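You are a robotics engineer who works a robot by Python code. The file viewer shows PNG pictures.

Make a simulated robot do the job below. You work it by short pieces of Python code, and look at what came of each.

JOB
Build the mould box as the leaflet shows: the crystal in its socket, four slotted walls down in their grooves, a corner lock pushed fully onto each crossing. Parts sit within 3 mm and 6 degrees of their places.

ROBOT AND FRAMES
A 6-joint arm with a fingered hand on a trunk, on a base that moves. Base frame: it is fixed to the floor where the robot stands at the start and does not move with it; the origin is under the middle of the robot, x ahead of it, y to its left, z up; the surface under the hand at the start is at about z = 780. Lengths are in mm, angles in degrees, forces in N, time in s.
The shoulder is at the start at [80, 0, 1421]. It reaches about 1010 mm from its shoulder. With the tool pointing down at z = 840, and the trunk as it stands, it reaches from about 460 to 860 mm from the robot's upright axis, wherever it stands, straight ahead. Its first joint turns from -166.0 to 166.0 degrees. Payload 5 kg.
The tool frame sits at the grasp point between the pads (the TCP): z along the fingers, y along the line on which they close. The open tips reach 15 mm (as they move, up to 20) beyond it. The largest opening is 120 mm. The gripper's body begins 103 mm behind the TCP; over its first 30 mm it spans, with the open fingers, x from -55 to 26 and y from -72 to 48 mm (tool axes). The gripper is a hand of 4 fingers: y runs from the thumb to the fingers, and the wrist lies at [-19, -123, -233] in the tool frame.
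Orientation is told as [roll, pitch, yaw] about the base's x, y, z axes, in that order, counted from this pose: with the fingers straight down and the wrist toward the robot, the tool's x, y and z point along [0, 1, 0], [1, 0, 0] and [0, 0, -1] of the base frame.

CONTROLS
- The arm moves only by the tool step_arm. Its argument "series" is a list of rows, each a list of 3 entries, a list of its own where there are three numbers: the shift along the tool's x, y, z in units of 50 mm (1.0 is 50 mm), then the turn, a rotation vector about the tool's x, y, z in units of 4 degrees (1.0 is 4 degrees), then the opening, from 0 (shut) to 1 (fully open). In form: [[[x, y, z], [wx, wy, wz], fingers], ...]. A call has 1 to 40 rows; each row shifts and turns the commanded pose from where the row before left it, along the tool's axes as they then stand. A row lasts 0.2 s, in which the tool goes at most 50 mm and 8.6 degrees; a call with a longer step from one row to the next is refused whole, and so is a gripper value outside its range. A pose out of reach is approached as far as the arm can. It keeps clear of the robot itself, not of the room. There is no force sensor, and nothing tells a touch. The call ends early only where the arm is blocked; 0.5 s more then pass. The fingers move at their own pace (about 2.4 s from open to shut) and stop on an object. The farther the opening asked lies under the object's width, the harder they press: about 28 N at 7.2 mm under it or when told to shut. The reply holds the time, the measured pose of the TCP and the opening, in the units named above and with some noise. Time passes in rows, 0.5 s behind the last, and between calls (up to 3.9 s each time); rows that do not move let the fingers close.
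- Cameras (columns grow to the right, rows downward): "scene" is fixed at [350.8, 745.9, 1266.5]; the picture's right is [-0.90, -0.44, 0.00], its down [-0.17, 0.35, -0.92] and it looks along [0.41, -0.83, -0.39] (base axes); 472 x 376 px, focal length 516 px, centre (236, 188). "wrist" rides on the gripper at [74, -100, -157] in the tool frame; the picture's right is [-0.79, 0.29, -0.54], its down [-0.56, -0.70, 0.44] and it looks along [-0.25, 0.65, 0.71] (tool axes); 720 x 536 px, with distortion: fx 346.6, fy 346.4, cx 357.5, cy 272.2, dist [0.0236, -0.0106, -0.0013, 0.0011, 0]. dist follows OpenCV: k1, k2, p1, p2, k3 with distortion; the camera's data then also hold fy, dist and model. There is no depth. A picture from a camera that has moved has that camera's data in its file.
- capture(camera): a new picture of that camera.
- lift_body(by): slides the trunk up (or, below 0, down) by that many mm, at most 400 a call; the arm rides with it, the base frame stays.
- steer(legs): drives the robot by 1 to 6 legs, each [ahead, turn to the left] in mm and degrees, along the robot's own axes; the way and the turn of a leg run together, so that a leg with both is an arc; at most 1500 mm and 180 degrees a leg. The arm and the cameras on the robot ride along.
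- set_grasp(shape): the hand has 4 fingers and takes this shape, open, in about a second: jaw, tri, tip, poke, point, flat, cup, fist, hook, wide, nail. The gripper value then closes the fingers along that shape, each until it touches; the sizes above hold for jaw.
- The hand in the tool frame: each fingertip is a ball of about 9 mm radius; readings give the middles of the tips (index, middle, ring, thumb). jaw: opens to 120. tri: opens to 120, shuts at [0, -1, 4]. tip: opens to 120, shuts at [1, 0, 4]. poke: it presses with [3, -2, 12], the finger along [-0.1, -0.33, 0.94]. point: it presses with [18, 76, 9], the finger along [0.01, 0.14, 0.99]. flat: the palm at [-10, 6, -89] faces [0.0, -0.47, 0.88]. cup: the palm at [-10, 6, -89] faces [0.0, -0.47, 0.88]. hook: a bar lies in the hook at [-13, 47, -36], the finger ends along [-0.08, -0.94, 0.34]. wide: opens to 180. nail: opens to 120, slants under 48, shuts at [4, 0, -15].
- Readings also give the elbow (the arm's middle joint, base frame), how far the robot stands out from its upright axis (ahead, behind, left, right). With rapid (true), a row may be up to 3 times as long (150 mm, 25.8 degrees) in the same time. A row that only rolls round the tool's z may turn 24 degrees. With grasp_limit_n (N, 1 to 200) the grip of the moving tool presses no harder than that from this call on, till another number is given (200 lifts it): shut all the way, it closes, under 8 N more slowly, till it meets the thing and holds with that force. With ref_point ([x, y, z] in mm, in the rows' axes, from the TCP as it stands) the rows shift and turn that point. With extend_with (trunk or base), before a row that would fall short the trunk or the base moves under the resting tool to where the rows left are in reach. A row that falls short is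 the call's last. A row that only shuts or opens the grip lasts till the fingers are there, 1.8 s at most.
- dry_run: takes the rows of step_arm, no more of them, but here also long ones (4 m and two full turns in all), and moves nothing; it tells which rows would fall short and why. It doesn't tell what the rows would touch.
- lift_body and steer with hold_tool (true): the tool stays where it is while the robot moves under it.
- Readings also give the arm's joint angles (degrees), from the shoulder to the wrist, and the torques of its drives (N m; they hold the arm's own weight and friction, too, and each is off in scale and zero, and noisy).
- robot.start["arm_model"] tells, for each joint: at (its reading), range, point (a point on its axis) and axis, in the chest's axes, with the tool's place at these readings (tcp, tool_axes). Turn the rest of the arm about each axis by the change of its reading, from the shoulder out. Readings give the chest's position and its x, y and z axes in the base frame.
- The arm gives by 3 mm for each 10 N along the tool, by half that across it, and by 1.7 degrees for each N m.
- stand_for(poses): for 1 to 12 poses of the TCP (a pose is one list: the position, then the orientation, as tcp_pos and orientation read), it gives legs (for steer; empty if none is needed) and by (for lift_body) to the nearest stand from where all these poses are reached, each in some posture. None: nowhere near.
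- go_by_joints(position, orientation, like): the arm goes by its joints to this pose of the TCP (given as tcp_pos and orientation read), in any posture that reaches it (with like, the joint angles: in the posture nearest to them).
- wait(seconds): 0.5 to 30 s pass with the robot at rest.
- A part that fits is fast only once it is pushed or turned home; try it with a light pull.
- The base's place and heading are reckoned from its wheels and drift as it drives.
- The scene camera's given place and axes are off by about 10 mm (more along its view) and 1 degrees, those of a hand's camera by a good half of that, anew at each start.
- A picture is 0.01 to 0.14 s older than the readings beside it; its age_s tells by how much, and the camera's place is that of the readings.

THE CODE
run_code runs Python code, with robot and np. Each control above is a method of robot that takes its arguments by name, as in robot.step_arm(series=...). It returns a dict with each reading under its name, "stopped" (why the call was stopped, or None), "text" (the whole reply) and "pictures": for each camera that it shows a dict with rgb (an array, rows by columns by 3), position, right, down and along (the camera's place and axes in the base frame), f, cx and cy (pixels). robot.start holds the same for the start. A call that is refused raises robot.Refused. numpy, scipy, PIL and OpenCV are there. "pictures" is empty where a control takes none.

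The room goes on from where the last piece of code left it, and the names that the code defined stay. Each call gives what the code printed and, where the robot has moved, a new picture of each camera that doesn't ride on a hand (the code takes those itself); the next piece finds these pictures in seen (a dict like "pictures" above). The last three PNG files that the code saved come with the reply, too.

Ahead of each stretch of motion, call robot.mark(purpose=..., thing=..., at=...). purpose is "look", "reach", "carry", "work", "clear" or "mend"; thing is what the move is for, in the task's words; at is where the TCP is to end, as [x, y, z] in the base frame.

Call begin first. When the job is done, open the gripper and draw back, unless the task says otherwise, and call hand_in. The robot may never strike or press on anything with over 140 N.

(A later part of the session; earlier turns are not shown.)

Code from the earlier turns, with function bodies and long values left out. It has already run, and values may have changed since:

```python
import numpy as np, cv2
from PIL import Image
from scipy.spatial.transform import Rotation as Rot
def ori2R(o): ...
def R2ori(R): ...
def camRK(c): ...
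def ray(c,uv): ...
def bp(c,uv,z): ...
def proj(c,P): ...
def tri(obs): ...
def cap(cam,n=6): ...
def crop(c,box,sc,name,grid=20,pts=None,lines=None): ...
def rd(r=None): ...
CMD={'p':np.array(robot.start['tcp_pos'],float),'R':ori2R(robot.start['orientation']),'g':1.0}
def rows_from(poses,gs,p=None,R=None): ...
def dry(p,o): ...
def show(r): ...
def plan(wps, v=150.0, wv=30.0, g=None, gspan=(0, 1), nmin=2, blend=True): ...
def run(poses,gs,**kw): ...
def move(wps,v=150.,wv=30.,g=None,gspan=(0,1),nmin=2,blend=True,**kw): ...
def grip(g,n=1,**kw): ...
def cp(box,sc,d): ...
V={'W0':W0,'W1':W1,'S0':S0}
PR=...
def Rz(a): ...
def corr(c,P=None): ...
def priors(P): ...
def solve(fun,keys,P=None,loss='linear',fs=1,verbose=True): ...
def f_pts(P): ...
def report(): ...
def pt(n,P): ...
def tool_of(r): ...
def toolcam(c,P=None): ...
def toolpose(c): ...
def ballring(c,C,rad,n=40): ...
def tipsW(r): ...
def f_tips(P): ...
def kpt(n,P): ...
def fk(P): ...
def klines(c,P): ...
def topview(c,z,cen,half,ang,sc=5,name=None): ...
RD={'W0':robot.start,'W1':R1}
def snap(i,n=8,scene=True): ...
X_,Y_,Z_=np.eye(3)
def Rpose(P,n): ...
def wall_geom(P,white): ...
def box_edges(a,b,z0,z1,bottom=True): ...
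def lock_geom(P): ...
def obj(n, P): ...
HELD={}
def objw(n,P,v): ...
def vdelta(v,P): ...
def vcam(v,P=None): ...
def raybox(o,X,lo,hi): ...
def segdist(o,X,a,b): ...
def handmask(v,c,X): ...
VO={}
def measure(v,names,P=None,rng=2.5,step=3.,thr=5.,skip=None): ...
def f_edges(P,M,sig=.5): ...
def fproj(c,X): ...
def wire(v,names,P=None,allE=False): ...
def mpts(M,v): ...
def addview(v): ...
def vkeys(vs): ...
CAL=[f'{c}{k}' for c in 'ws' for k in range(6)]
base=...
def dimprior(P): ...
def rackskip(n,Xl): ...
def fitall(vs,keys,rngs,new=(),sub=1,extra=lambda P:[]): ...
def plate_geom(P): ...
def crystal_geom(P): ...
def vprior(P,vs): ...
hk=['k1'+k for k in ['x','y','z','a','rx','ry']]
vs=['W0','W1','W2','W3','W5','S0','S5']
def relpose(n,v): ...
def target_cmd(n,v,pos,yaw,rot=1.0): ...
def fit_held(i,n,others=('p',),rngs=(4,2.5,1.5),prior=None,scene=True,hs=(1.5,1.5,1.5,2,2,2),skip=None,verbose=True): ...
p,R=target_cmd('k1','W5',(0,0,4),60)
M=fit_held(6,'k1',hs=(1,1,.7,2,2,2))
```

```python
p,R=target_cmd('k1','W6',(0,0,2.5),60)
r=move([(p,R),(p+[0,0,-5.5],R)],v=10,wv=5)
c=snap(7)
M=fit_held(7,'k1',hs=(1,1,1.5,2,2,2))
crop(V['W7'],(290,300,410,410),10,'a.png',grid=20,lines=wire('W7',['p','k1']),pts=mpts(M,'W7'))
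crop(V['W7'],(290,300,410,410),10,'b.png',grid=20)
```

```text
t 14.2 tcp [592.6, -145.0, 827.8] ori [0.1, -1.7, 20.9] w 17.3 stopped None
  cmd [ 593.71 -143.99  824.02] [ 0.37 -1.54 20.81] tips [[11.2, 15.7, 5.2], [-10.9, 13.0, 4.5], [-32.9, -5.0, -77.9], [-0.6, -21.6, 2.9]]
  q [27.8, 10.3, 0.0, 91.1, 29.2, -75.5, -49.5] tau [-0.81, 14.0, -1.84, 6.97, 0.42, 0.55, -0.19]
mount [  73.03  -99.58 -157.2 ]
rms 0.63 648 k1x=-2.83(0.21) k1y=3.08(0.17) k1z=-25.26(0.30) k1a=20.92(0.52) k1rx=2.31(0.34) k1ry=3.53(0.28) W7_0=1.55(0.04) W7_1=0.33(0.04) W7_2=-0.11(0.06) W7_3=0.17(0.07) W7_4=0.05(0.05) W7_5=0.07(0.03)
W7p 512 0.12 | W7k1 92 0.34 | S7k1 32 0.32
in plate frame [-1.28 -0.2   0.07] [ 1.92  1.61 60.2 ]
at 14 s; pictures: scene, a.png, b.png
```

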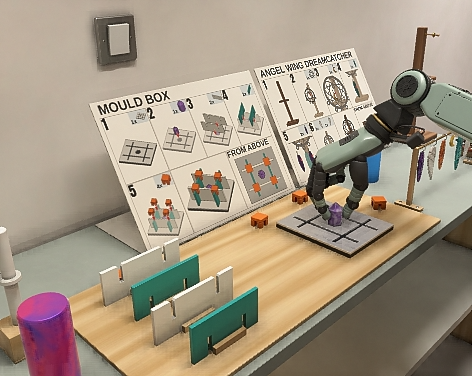

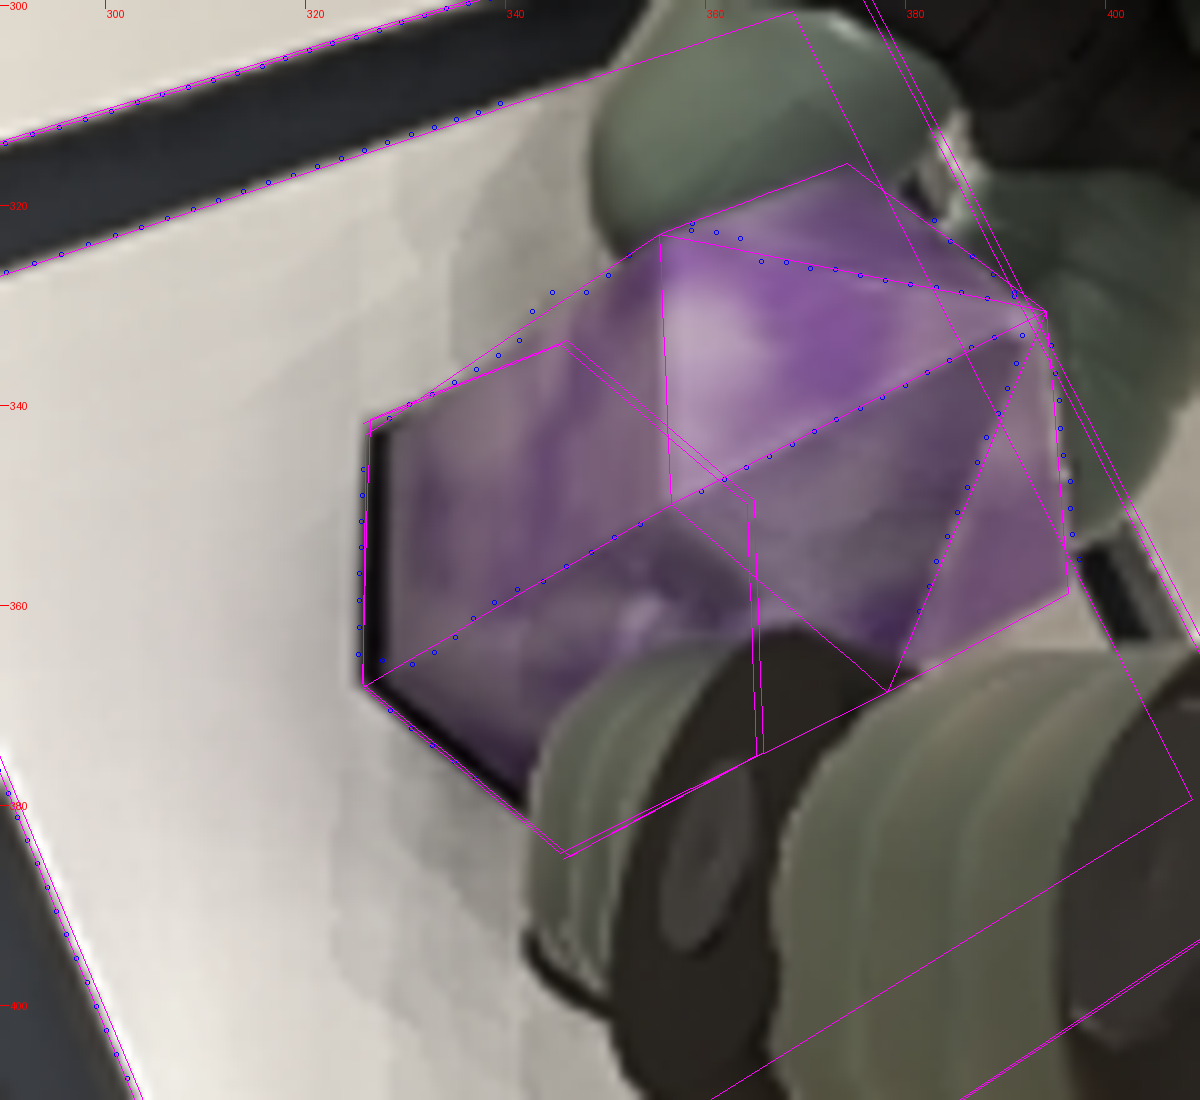

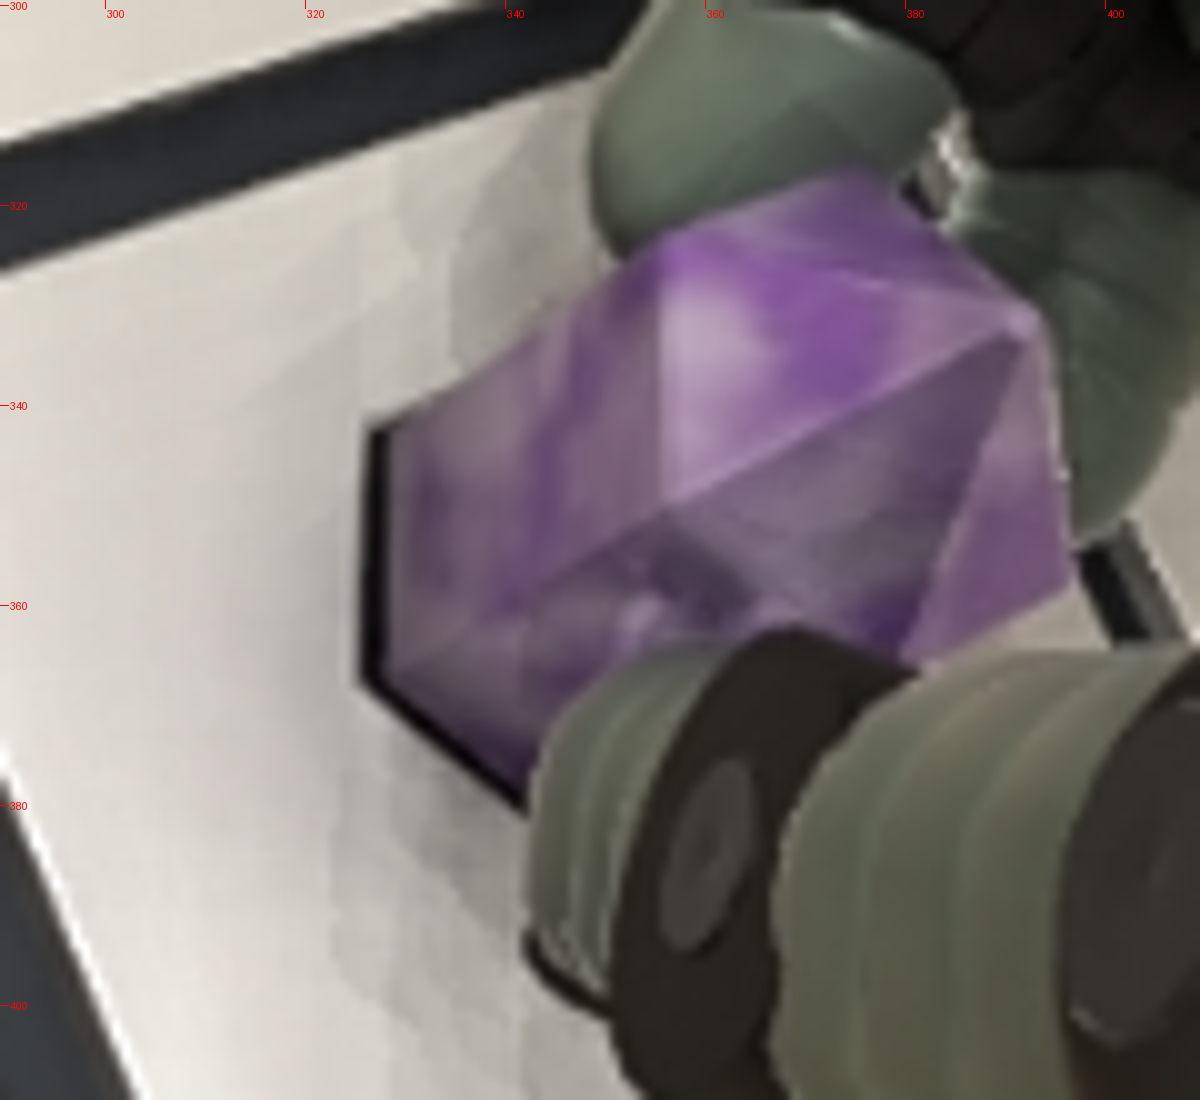

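```python
PR.update(k1x=-1.70,k1y=1.83,k1z=-25.78,k1a=21.02,k1rx=.14,k1ry=1.88)
M=measure('W7',['p'],rng=1.5,step=2.5)
solve(lambda P:np.r_[f_edges(P,M,.5),vprior(P,['W7'])],vkeys(['W7']),loss='soft_l1')
print(relpose('k1','W7'), relpose('k1','W6'))
def enh(c,g=.45):
    o=dict(c); o['rgb']=(255*(c['rgb']/255.)**g).astype(np.uint8); return o
crop(enh(V['W7']),(200,230,440,470),6,'a.png',grid=20)
crop(enh(V['W5']),(290,250,420,380),10,'b.png',grid=20)
crop(enh(V['W1']),(350,430,560,536),7,'c.png',grid=20)
```

```text
rms 0.47 518 W7_0=1.55(0.04) W7_1=0.33(0.04) W7_2=-0.11(0.06) W7_3=0.17(0.07) W7_4=0.05(0.05) W7_5=0.07(0.03)
(array([ 0.39, -0.43, -0.42]), array([-0.25, -0.04, 60.31])) (array([1.31, 0.35, 5.09]), array([ 0.26, -0.59, 59.29]))
at 14 s; pictures: a.png, b.png, c.png
```

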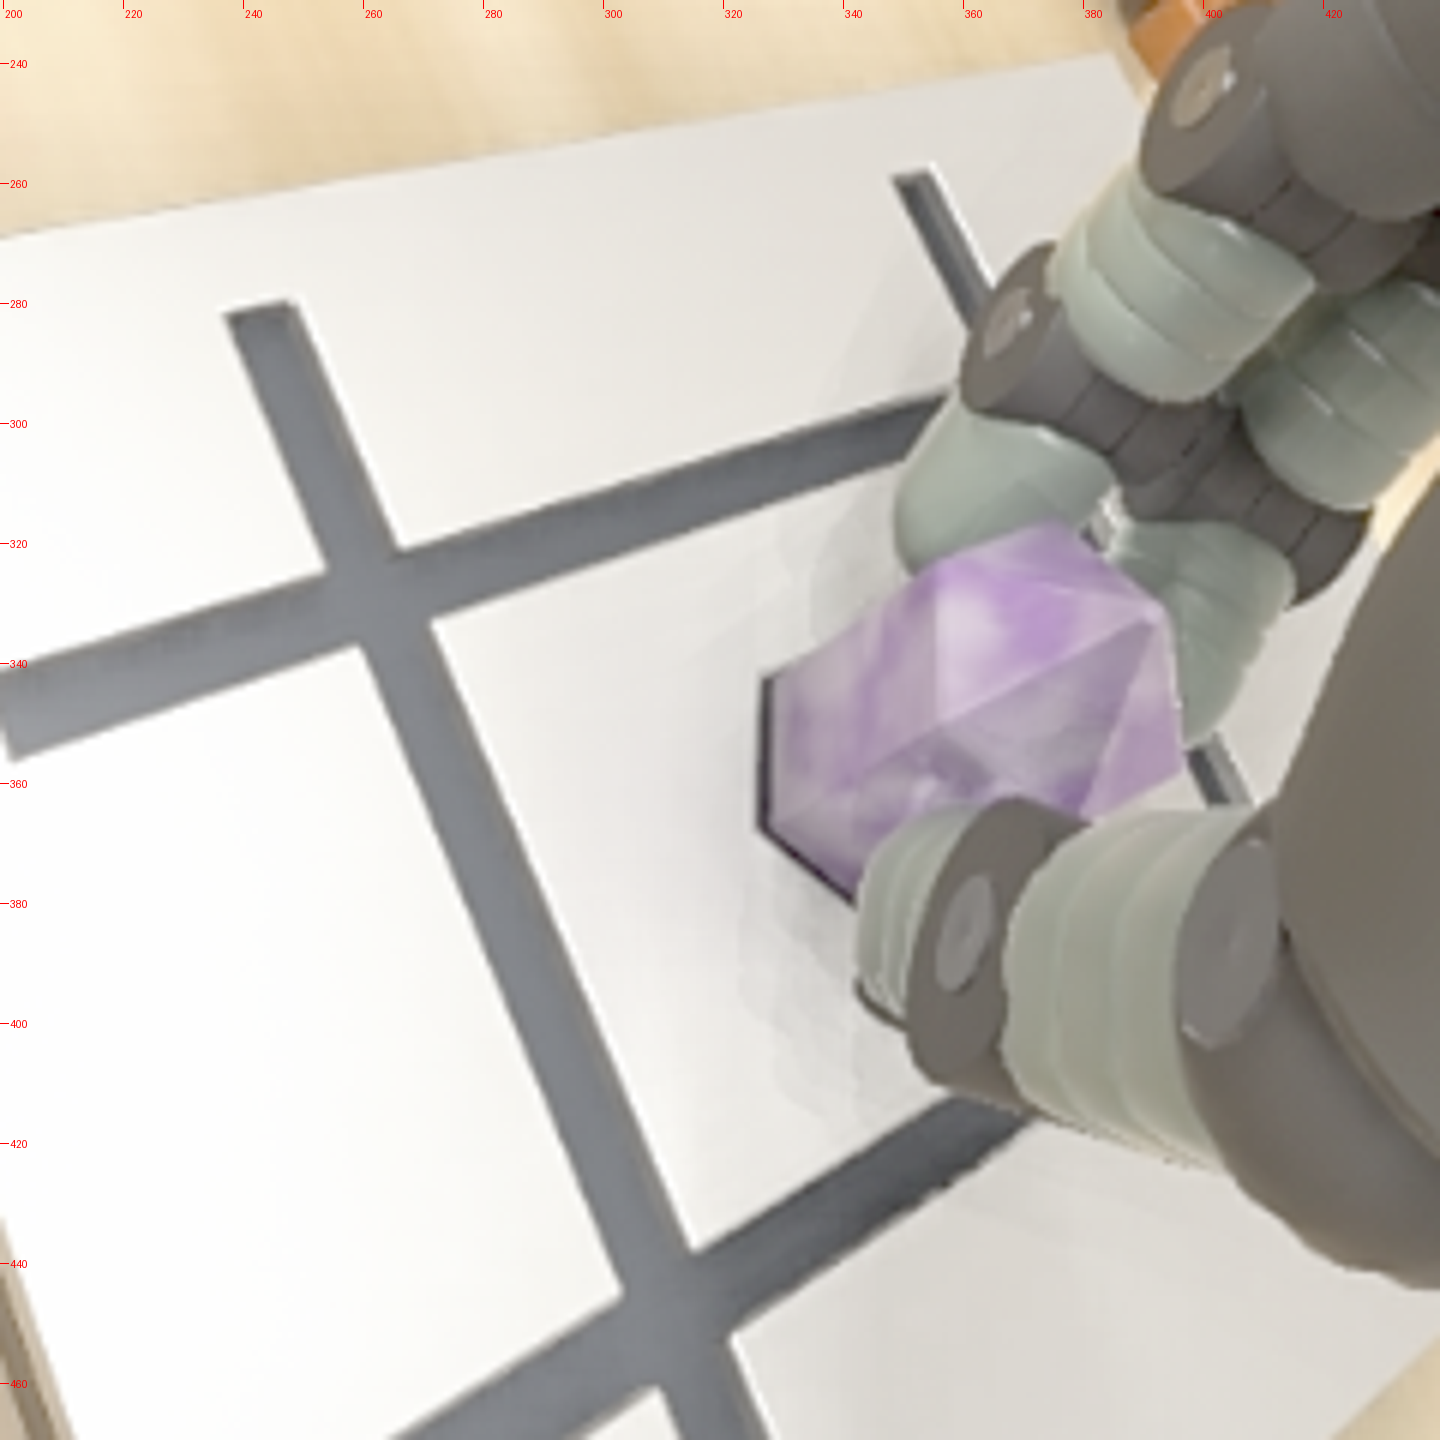

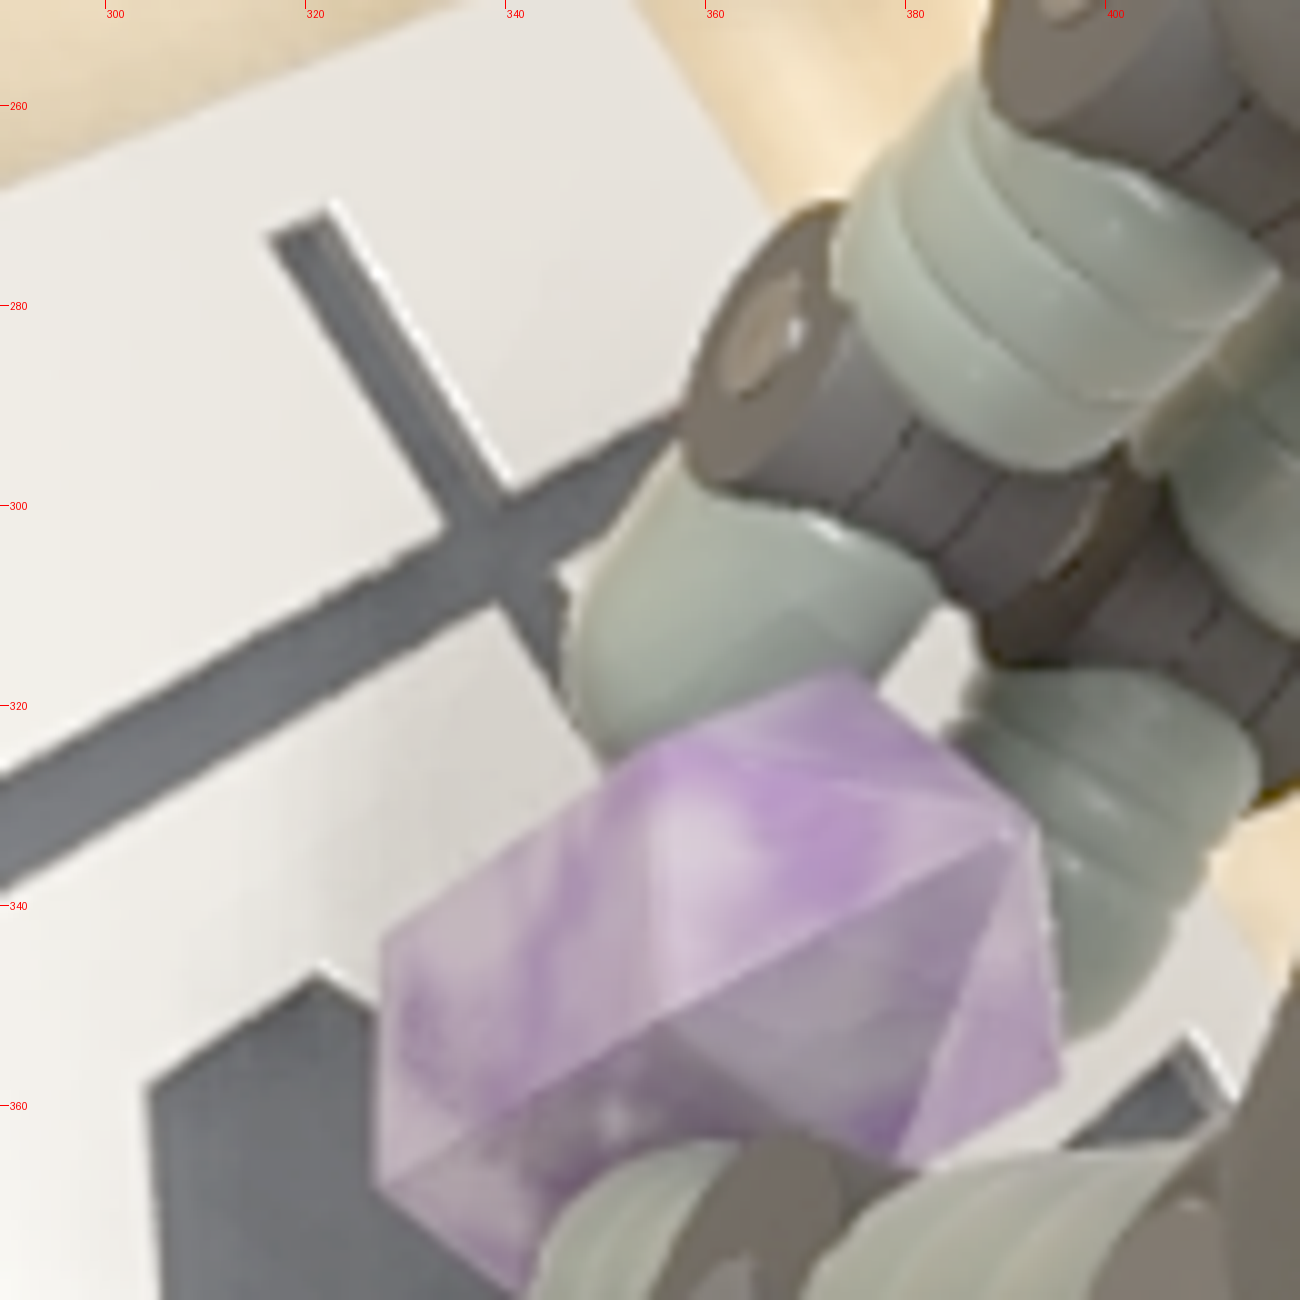

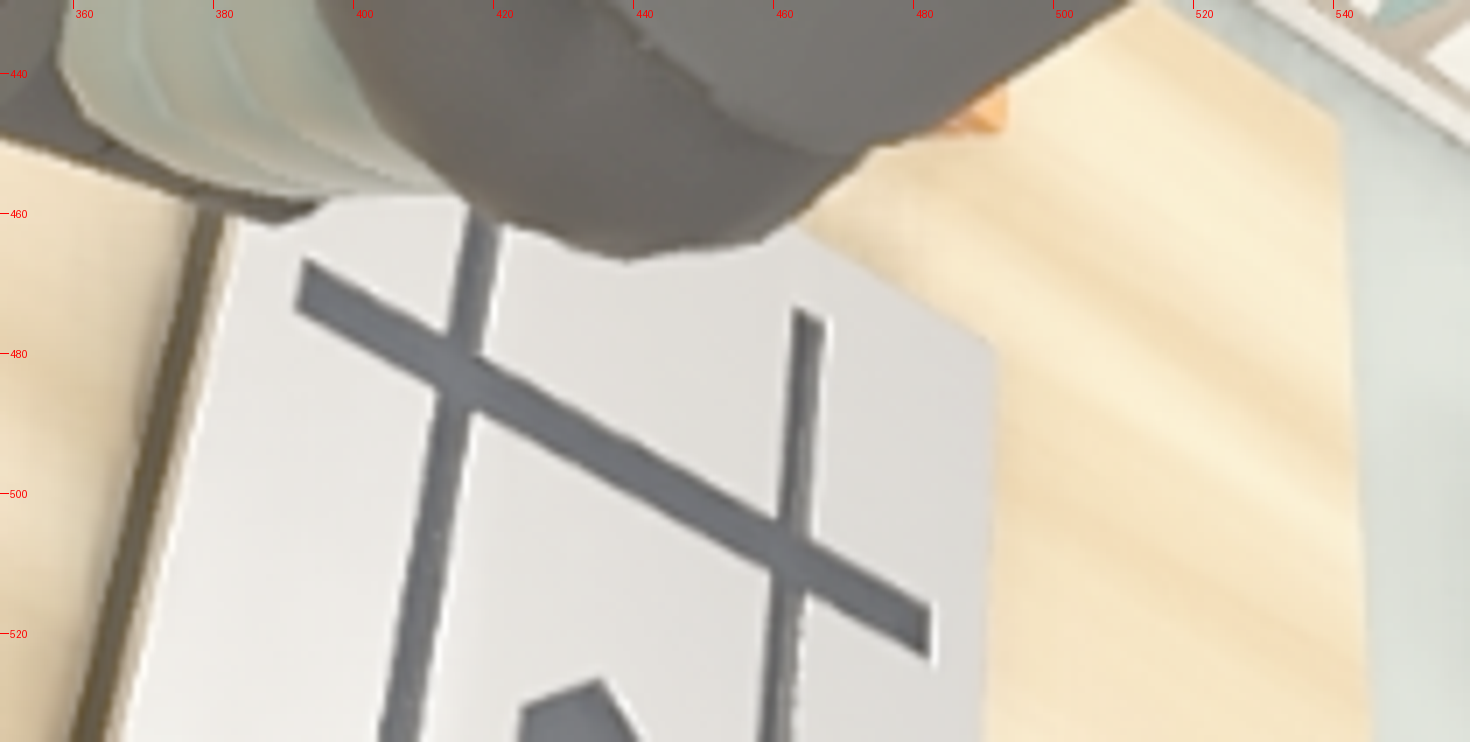

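```python
def pv(u,v,z=0): return Rz(PR['pa'])@np.array([u,v,z],float)
robot.mark(purpose='work',thing='crystal',at=[593,-143,823])
p=CMD['p'];R=CMD['R']
r=run([(p+pv(-.5,.3,.8),R),(p+pv(-.9,.6,.8),R),(p+pv(-.9,.6,0),R),(p+pv(-.9,.6,-.5),R)],[0]*4)
c=snap(8)
def fit_view(i,n,others=('p',),rngs=(3,1.5)):
    w=f'W{i}'; addview(w); HELD[w]={n}; HELD[f'S{i}']={n}; VO[w]=list(others)+[n]; VO[f'S{i}']=VO[w]
    for rng in rngs:
        M=measure(w,list(others),rng=rng,step=2.5)
        solve(lambda P:np.r_[f_edges(P,M,.5),vprior(P,[w])],vkeys([w]),loss='soft_l1',verbose=rng==rngs[-1])
    print('in plate frame',*relpose(n,w))
fit_view(8,'k1')
crop(V['W8'],(290,300,410,410),10,'a.png',grid=20,lines=wire('W8',['p','k1']))
crop(V['W8'],(290,300,410,410),10,'b.png',grid=20)
```

```text
t 15.1 tcp [592.5, -144.8, 827.9] ori [0.0, -1.8, 20.9] w 17.0 stopped None
  cmd [ 593.04 -143.13  823.52] [ 0.37 -1.54 20.81] tips [[11.2, 15.7, 5.2], [-10.9, 13.0, 4.5], [-32.9, -5.0, -77.9], [-0.6, -21.6, 2.9]]
  q [27.7, 10.2, 0.0, 91.2, 29.1, -75.4, -49.4] tau [-1.55, 13.95, -1.93, 6.58, 0.78, 0.36, -0.22]
mount [  73.11  -99.38 -157.4 ]
rms 0.48 516 W8_0=1.70(0.04) W8_1=0.27(0.04) W8_2=-0.31(0.06) W8_3=0.14(0.07) W8_4=0.06(0.05) W8_5=0.05(0.03)
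in plate frame [ 0.34 -0.29 -0.47] [-0.34 -0.02 60.25]
at 15 s; pictures: scene, a.png, b.png
```

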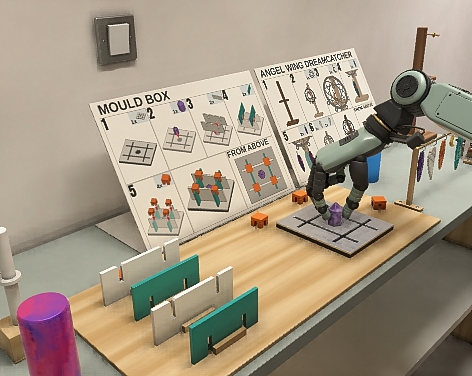

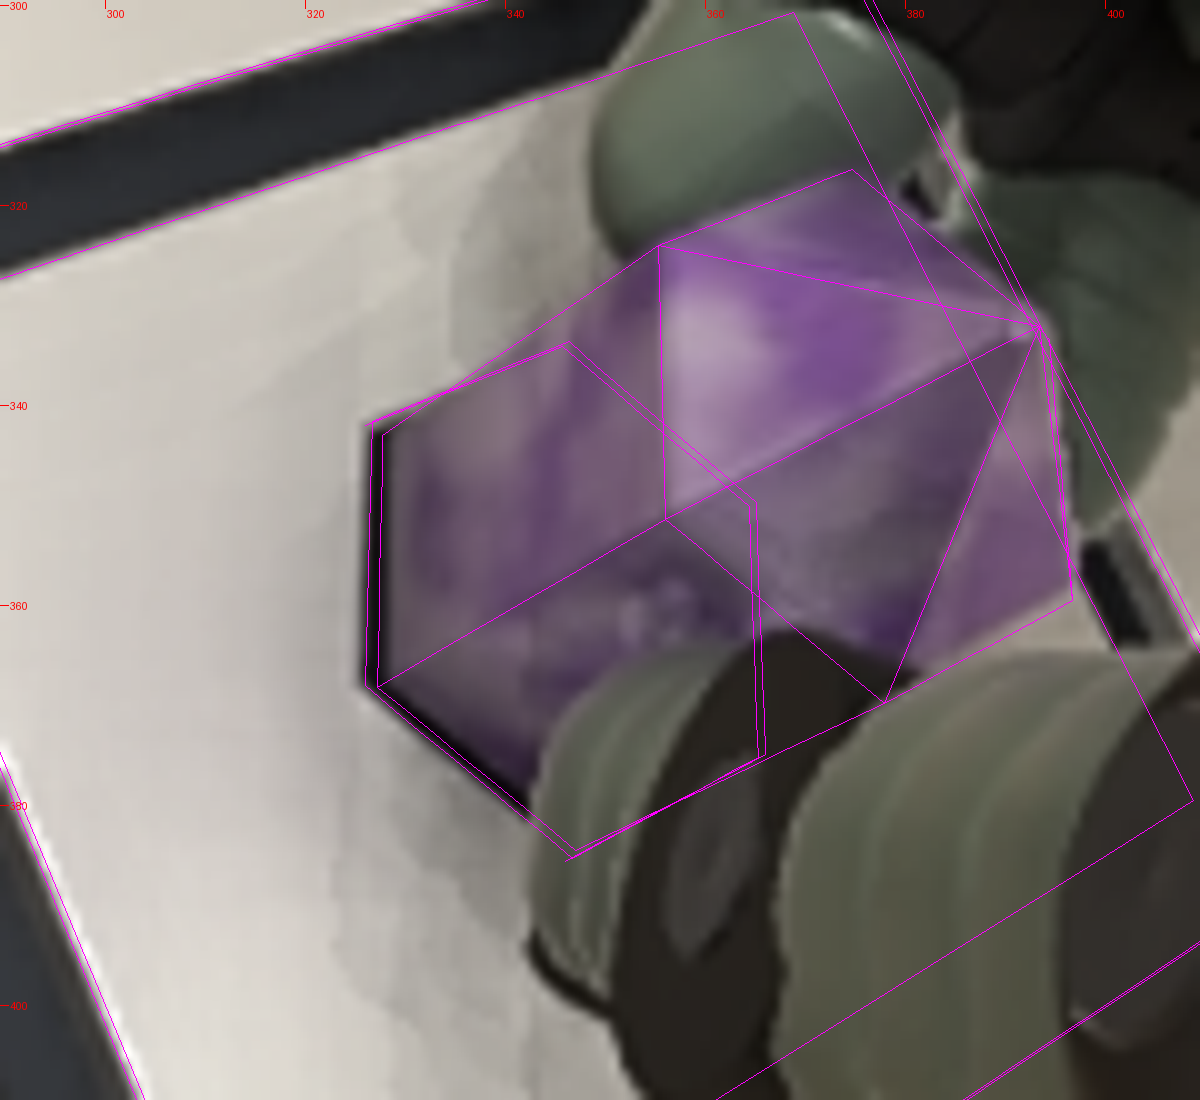

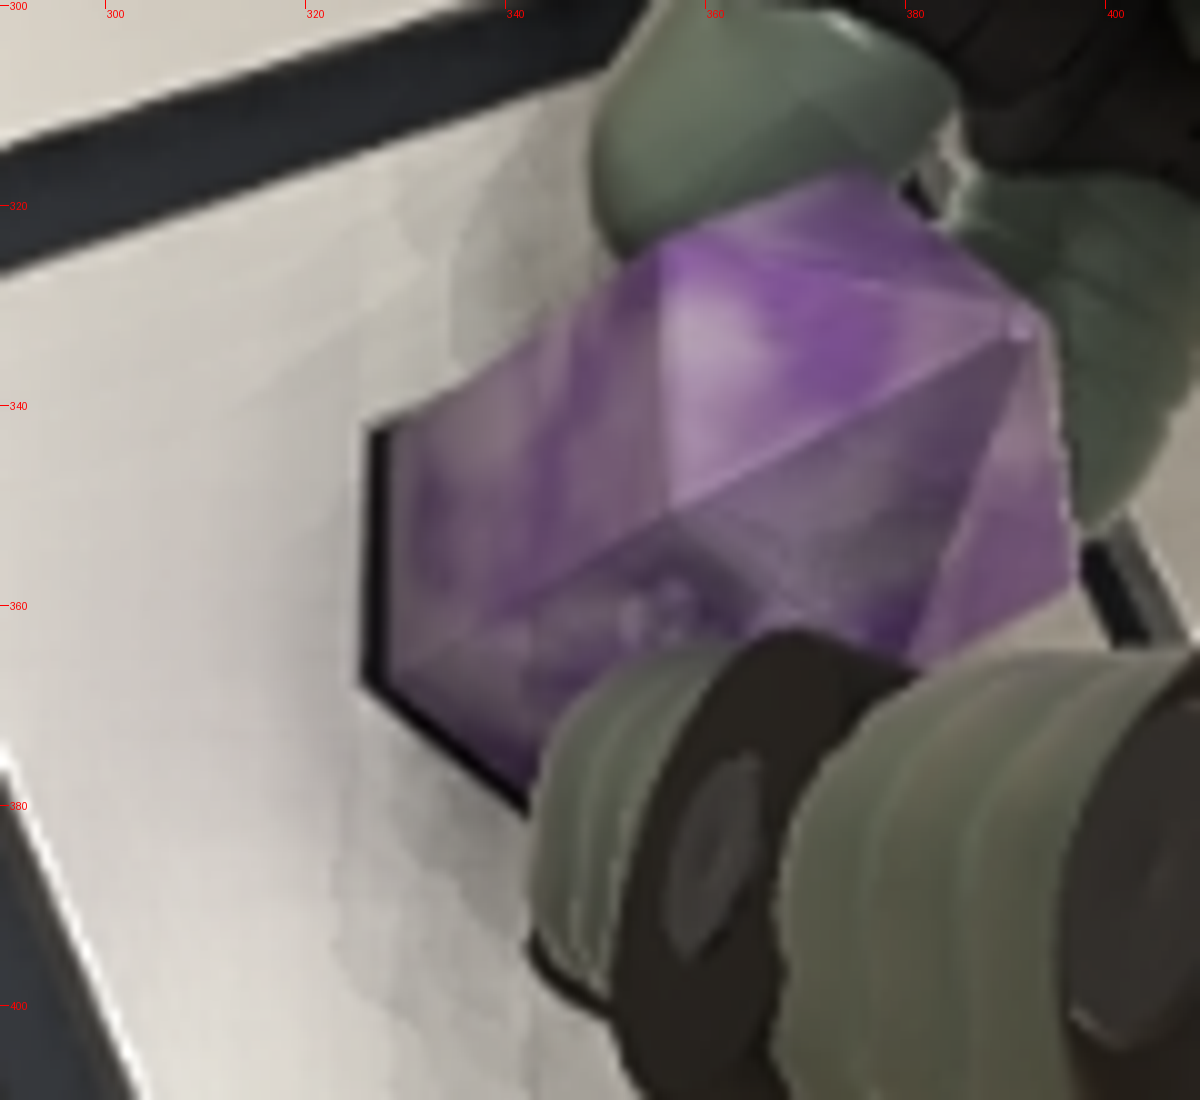

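```python
p=CMD['p'];R=CMD['R']
r=run([(p+pv(0,0,2),R),(p+pv(0,0,3.3),R)],[0]*2)
c=snap(9)
fit_view(9,'k1')
crop(V['W9'],(290,300,410,410),10,'b.png',grid=20)
```

```text
t 15.7 tcp [593.9, -145.0, 828.0] ori [0.1, -1.7, 20.9] w 17.0 stopped None
  cmd [ 593.04 -143.13  826.82] [ 0.37 -1.54 20.81] tips [[11.2, 15.7, 5.2], [-10.9, 13.0, 4.5], [-32.9, -5.0, -77.9], [-1.0, -21.2, 3.2]]
  q [27.7, 10.1, 0.0, 91.5, 29.1, -75.6, -49.3] tau [-2.22, 15.13, -1.34, 7.79, 1.19, 0.25, -0.03]
mount [  73.89 -100.96 -157.44]
rms 0.51 519 W9_0=1.20(0.04) W9_1=1.05(0.04) W9_2=-0.24(0.06) W9_3=0.09(0.06) W9_4=0.07(0.05) W9_5=0.15(0.03)
in plate frame [-0.37  0.02 -0.05] [-0.34  0.01 60.27]
at 16 s; pictures: scene, b.png
```

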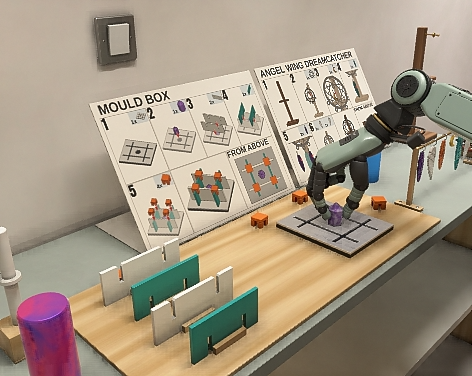

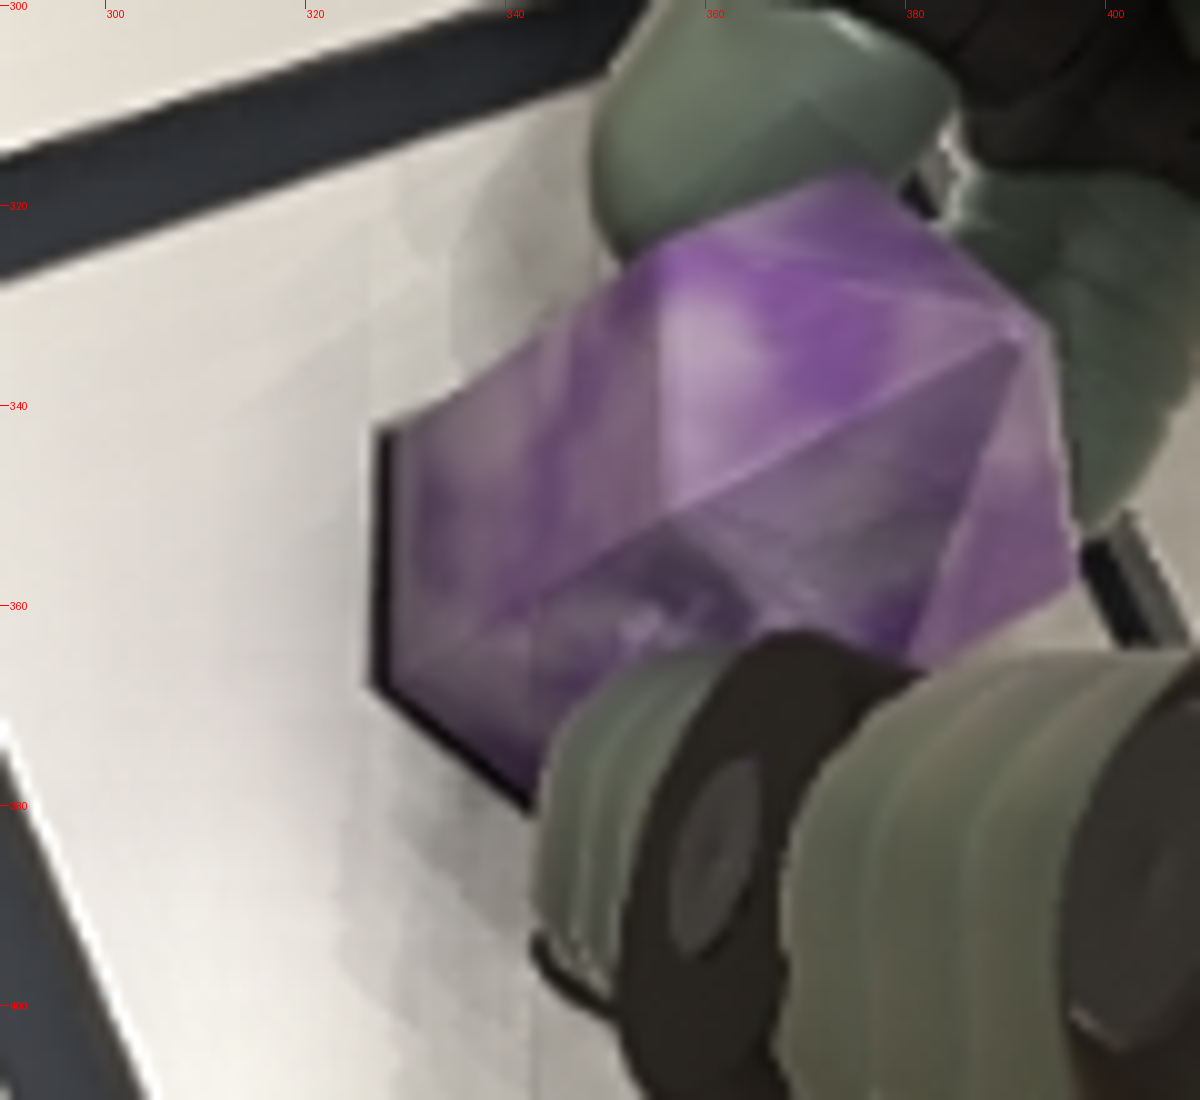

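```python
def stretch(c,lo,hi):
    o=dict(c); o['rgb']=np.clip((c['rgb'].astype(float)-lo)/(hi-lo)*255,0,255).astype(np.uint8); return o
crop(stretch(V['W5'],15,80),(200,260,420,520),5,'a.png',grid=20)
crop(stretch(V['W1'],15,90),(380,450,500,536),11,'b.png',grid=20)
crop(stretch(V['S0'],0,110),(285,200,385,250),13,'c.png',grid=20)
for i in (5,6,7,8,9):
    p,R=toolpose(V[f'W{i}']); dR,dt=vdelta(f'W{i}',PR); print(i,p+dt,R2ori(dR@R),RD[f'W{i}']['tcp_pos'])
```

```text
5 [ 591.67 -143.49  861.44] [ 0.05 -0.15 11.68] [591.8, -143.6, 862.2]
6 [ 595.54 -144.32  832.58] [ 1.   -2.27 19.99] [594.8, -144.9, 833.7]
7 [ 594.49 -144.42  827.09] [ 0.33 -1.93 21.04] [592.6, -145.0, 827.8]
8 [ 594.47 -144.23  827.05] [ 0.23 -1.94 20.98] [592.5, -144.8, 827.9]
9 [ 593.89 -143.7   827.47] [ 0.22 -1.92 21.  ] [593.9, -145.0, 828.0]
at 16 s; pictures: a.png, b.png, c.png
```

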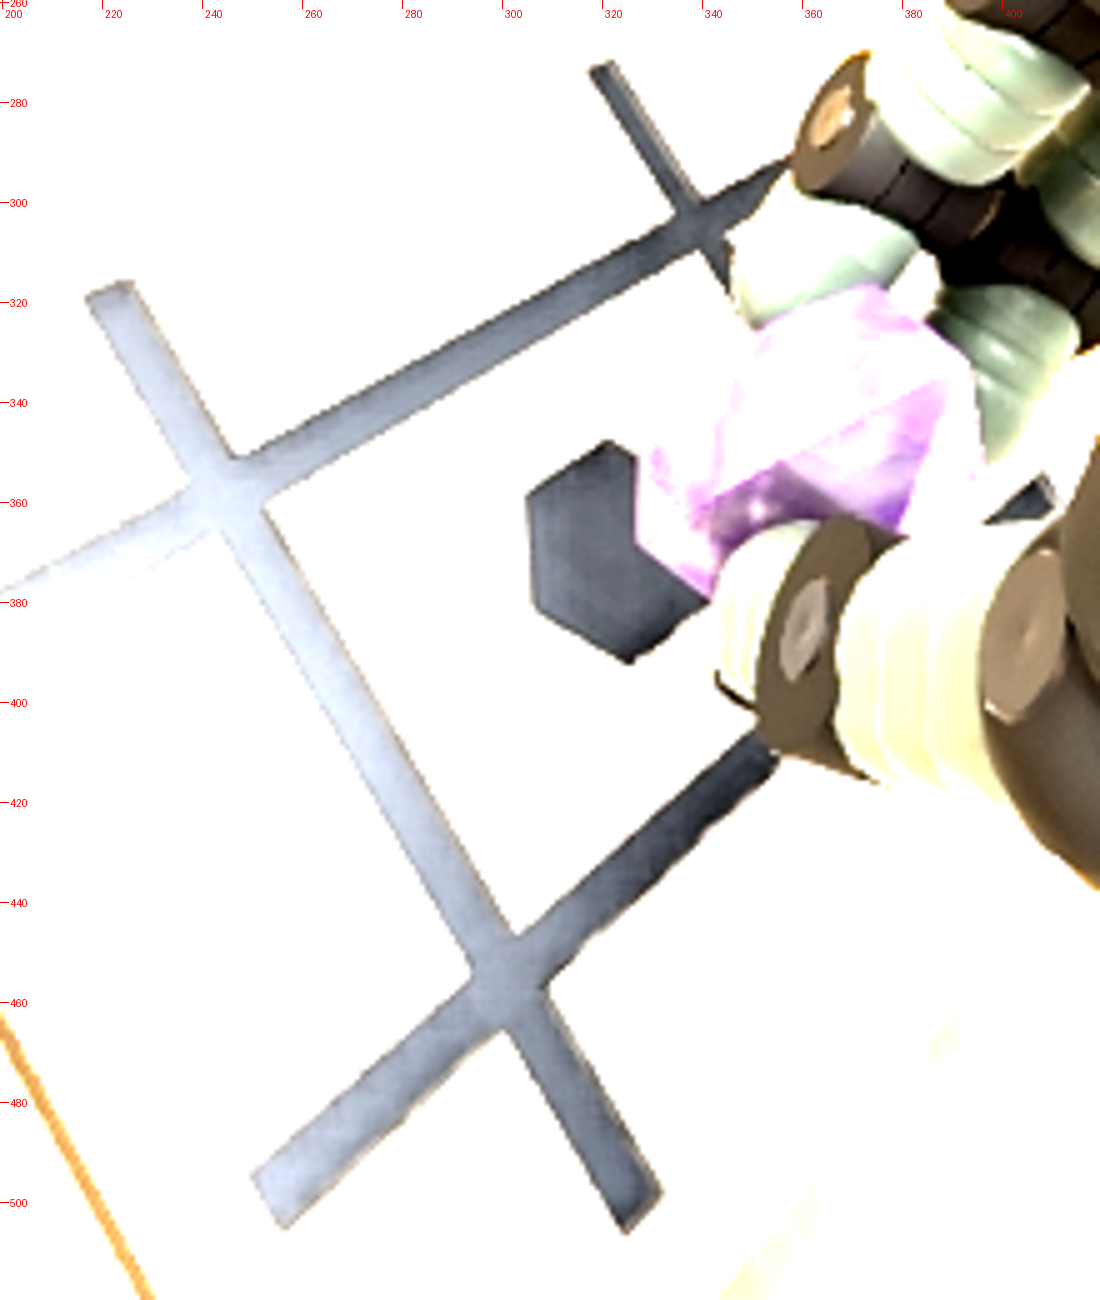

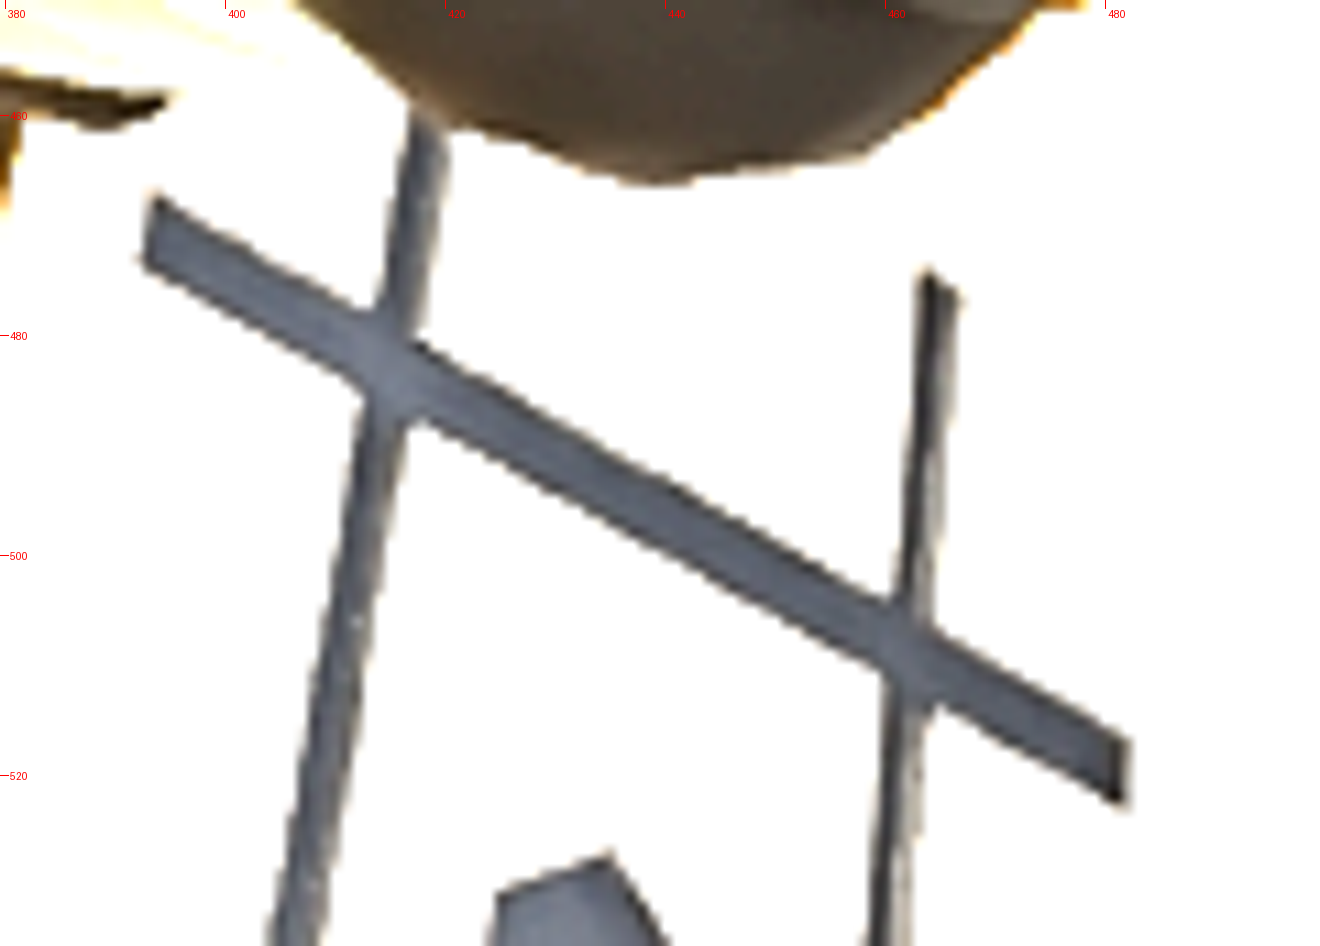

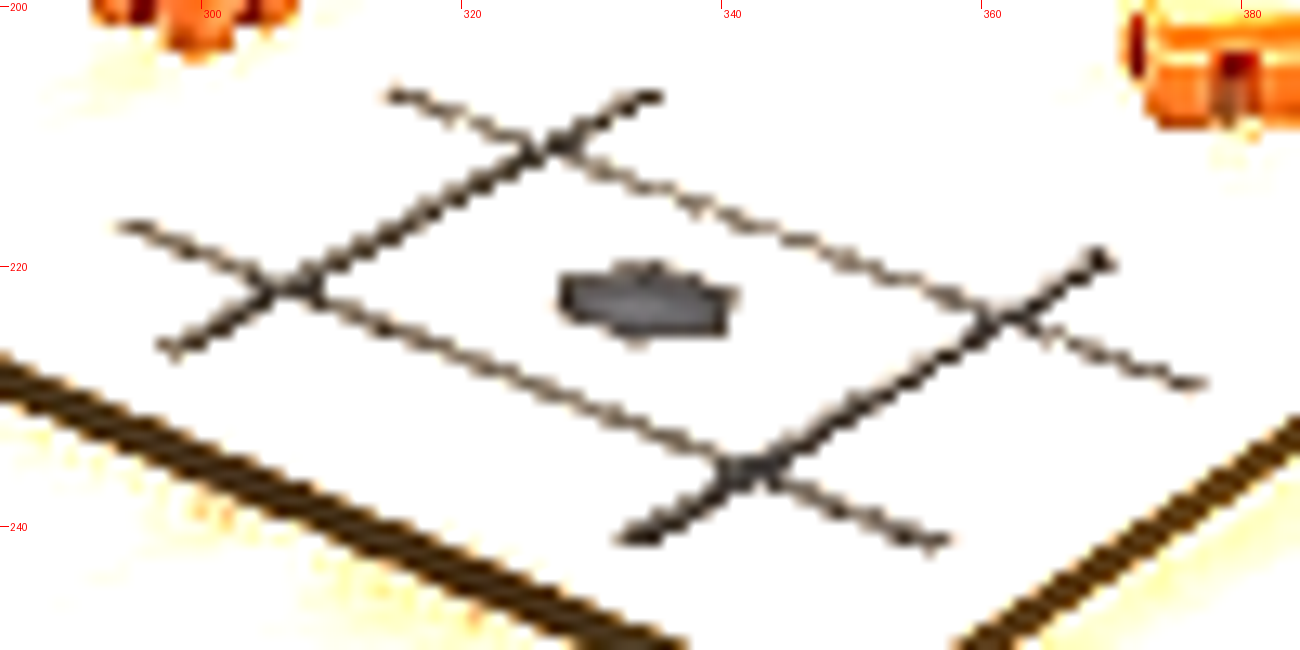

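```python
AM=robot.start['arm_model']
def fkin(r):
    q=np.array(r['joint angles'])-AM['at']; R=np.eye(3);t=np.zeros(3);ax=[];ps=[]
    for i in range(7):
        a=np.array(AM['axis'][i]);p=np.array(AM['point'][i])
        ax.append(R@a);ps.append(R@p+t)
        Ri=Rot.from_rotvec(a*q[i],degrees=True).as_matrix(); t=R@(p-Ri@p)+t;R=R@Ri
    ch=np.array(r['chest position'])
    return np.array(ax),np.array(ps)+ch,R@AM['tcp']+t+ch
def force(r,r0,X=None):
    ax,ps,tcp=fkin(r); X=tcp+[0,0,-25] if X is None else X
    J=np.cross(ax,(X-ps)/1000); d=np.array(r['joint torques'])-r0['joint torques']
    w=1/np.array([.5,.6,1e6,.5,.2,.15,.1])
    F=np.linalg.lstsq(J*w[:,None],-d*w,rcond=None)[0]
    return Rz(PR['pa']).T@F,(J@F+d)
for i in (7,8,9): print(i,*force(RD[f'W{i}'],RD['W6']),fkin(RD[f'W{i}'])[2])
def shift(a,b,box):
    x0,y0,x1,y1=box; g=lambda c:cv2.cvtColor(c['rgb'],cv2.COLOR_RGB2GRAY).astype(np.float32)
    T=g(V[a])[y0:y1,x0:x1]; W=np.array([[1,0,x0],[0,1,y0]],np.float32)
    _,W=cv2.findTransformECC(T,g(V[b]),W,cv2.MOTION_TRANSLATION,(3,100,1e-5),None,1); return W[:,2]-[x0,y0]
for b in ('W7','W8','W9'):
    print(b,'low',shift('W6',b,(330,342,346,358)),'mid',shift('W6',b,(350,328,368,348)),'apex',shift('W6',b,(376,326,392,346)),'thumb',shift('W6',b,(346,370,372,400)),'index',shift('W6',b,(360,285,385,310)))
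Image.fromarray(np.hstack([np.array(crop(V[v],(315,195,355,235),11,None,grid=0)) for v in ('S6','S7','S9')])).save('a.png')
Image.fromarray(np.hstack([np.array(crop(enh(V[v]),(315,335,350,395),13,None,grid=0)) for v in ('W6','W7','W9')])).save('b.png')
```

```text
7 [1.26 0.7  4.88] [-0.11  0.43  0.59 -0.24 -0.09 -0.03  0.07] [ 593.5  -145.19  828.  ]
8 [ 1.42 -0.58  5.15] [-0.17  0.76  0.5  -0.43 -0.03 -0.08 -0.03] [ 593.76 -145.21  827.26]
9 [ 2.65 -1.3   1.61] [-0.42  0.9   1.09 -0.39 -0.17 -0.08  0.04] [ 593.7  -145.78  828.78]
W7 low [ 1.18 -1.38] mid [ 0.37 -1.12] apex [ 0.24 -1.31] thumb [ 0.1  -0.73] index [ 0.75 -0.41]
W8 low [ 1.39 -1.24] mid [ 0.67 -0.86] apex [ 0.59 -1.03] thumb [ 0.41 -0.68] index [ 0.79 -0.61]
W9 low [ 1.44 -0.97] mid [ 0.37 -0.38] apex [ 0.32 -0.62] thumb [ 0.69 -0.6 ] index [ 0.88 -0.6 ]
at 16 s; pictures: a.png, b.png
```

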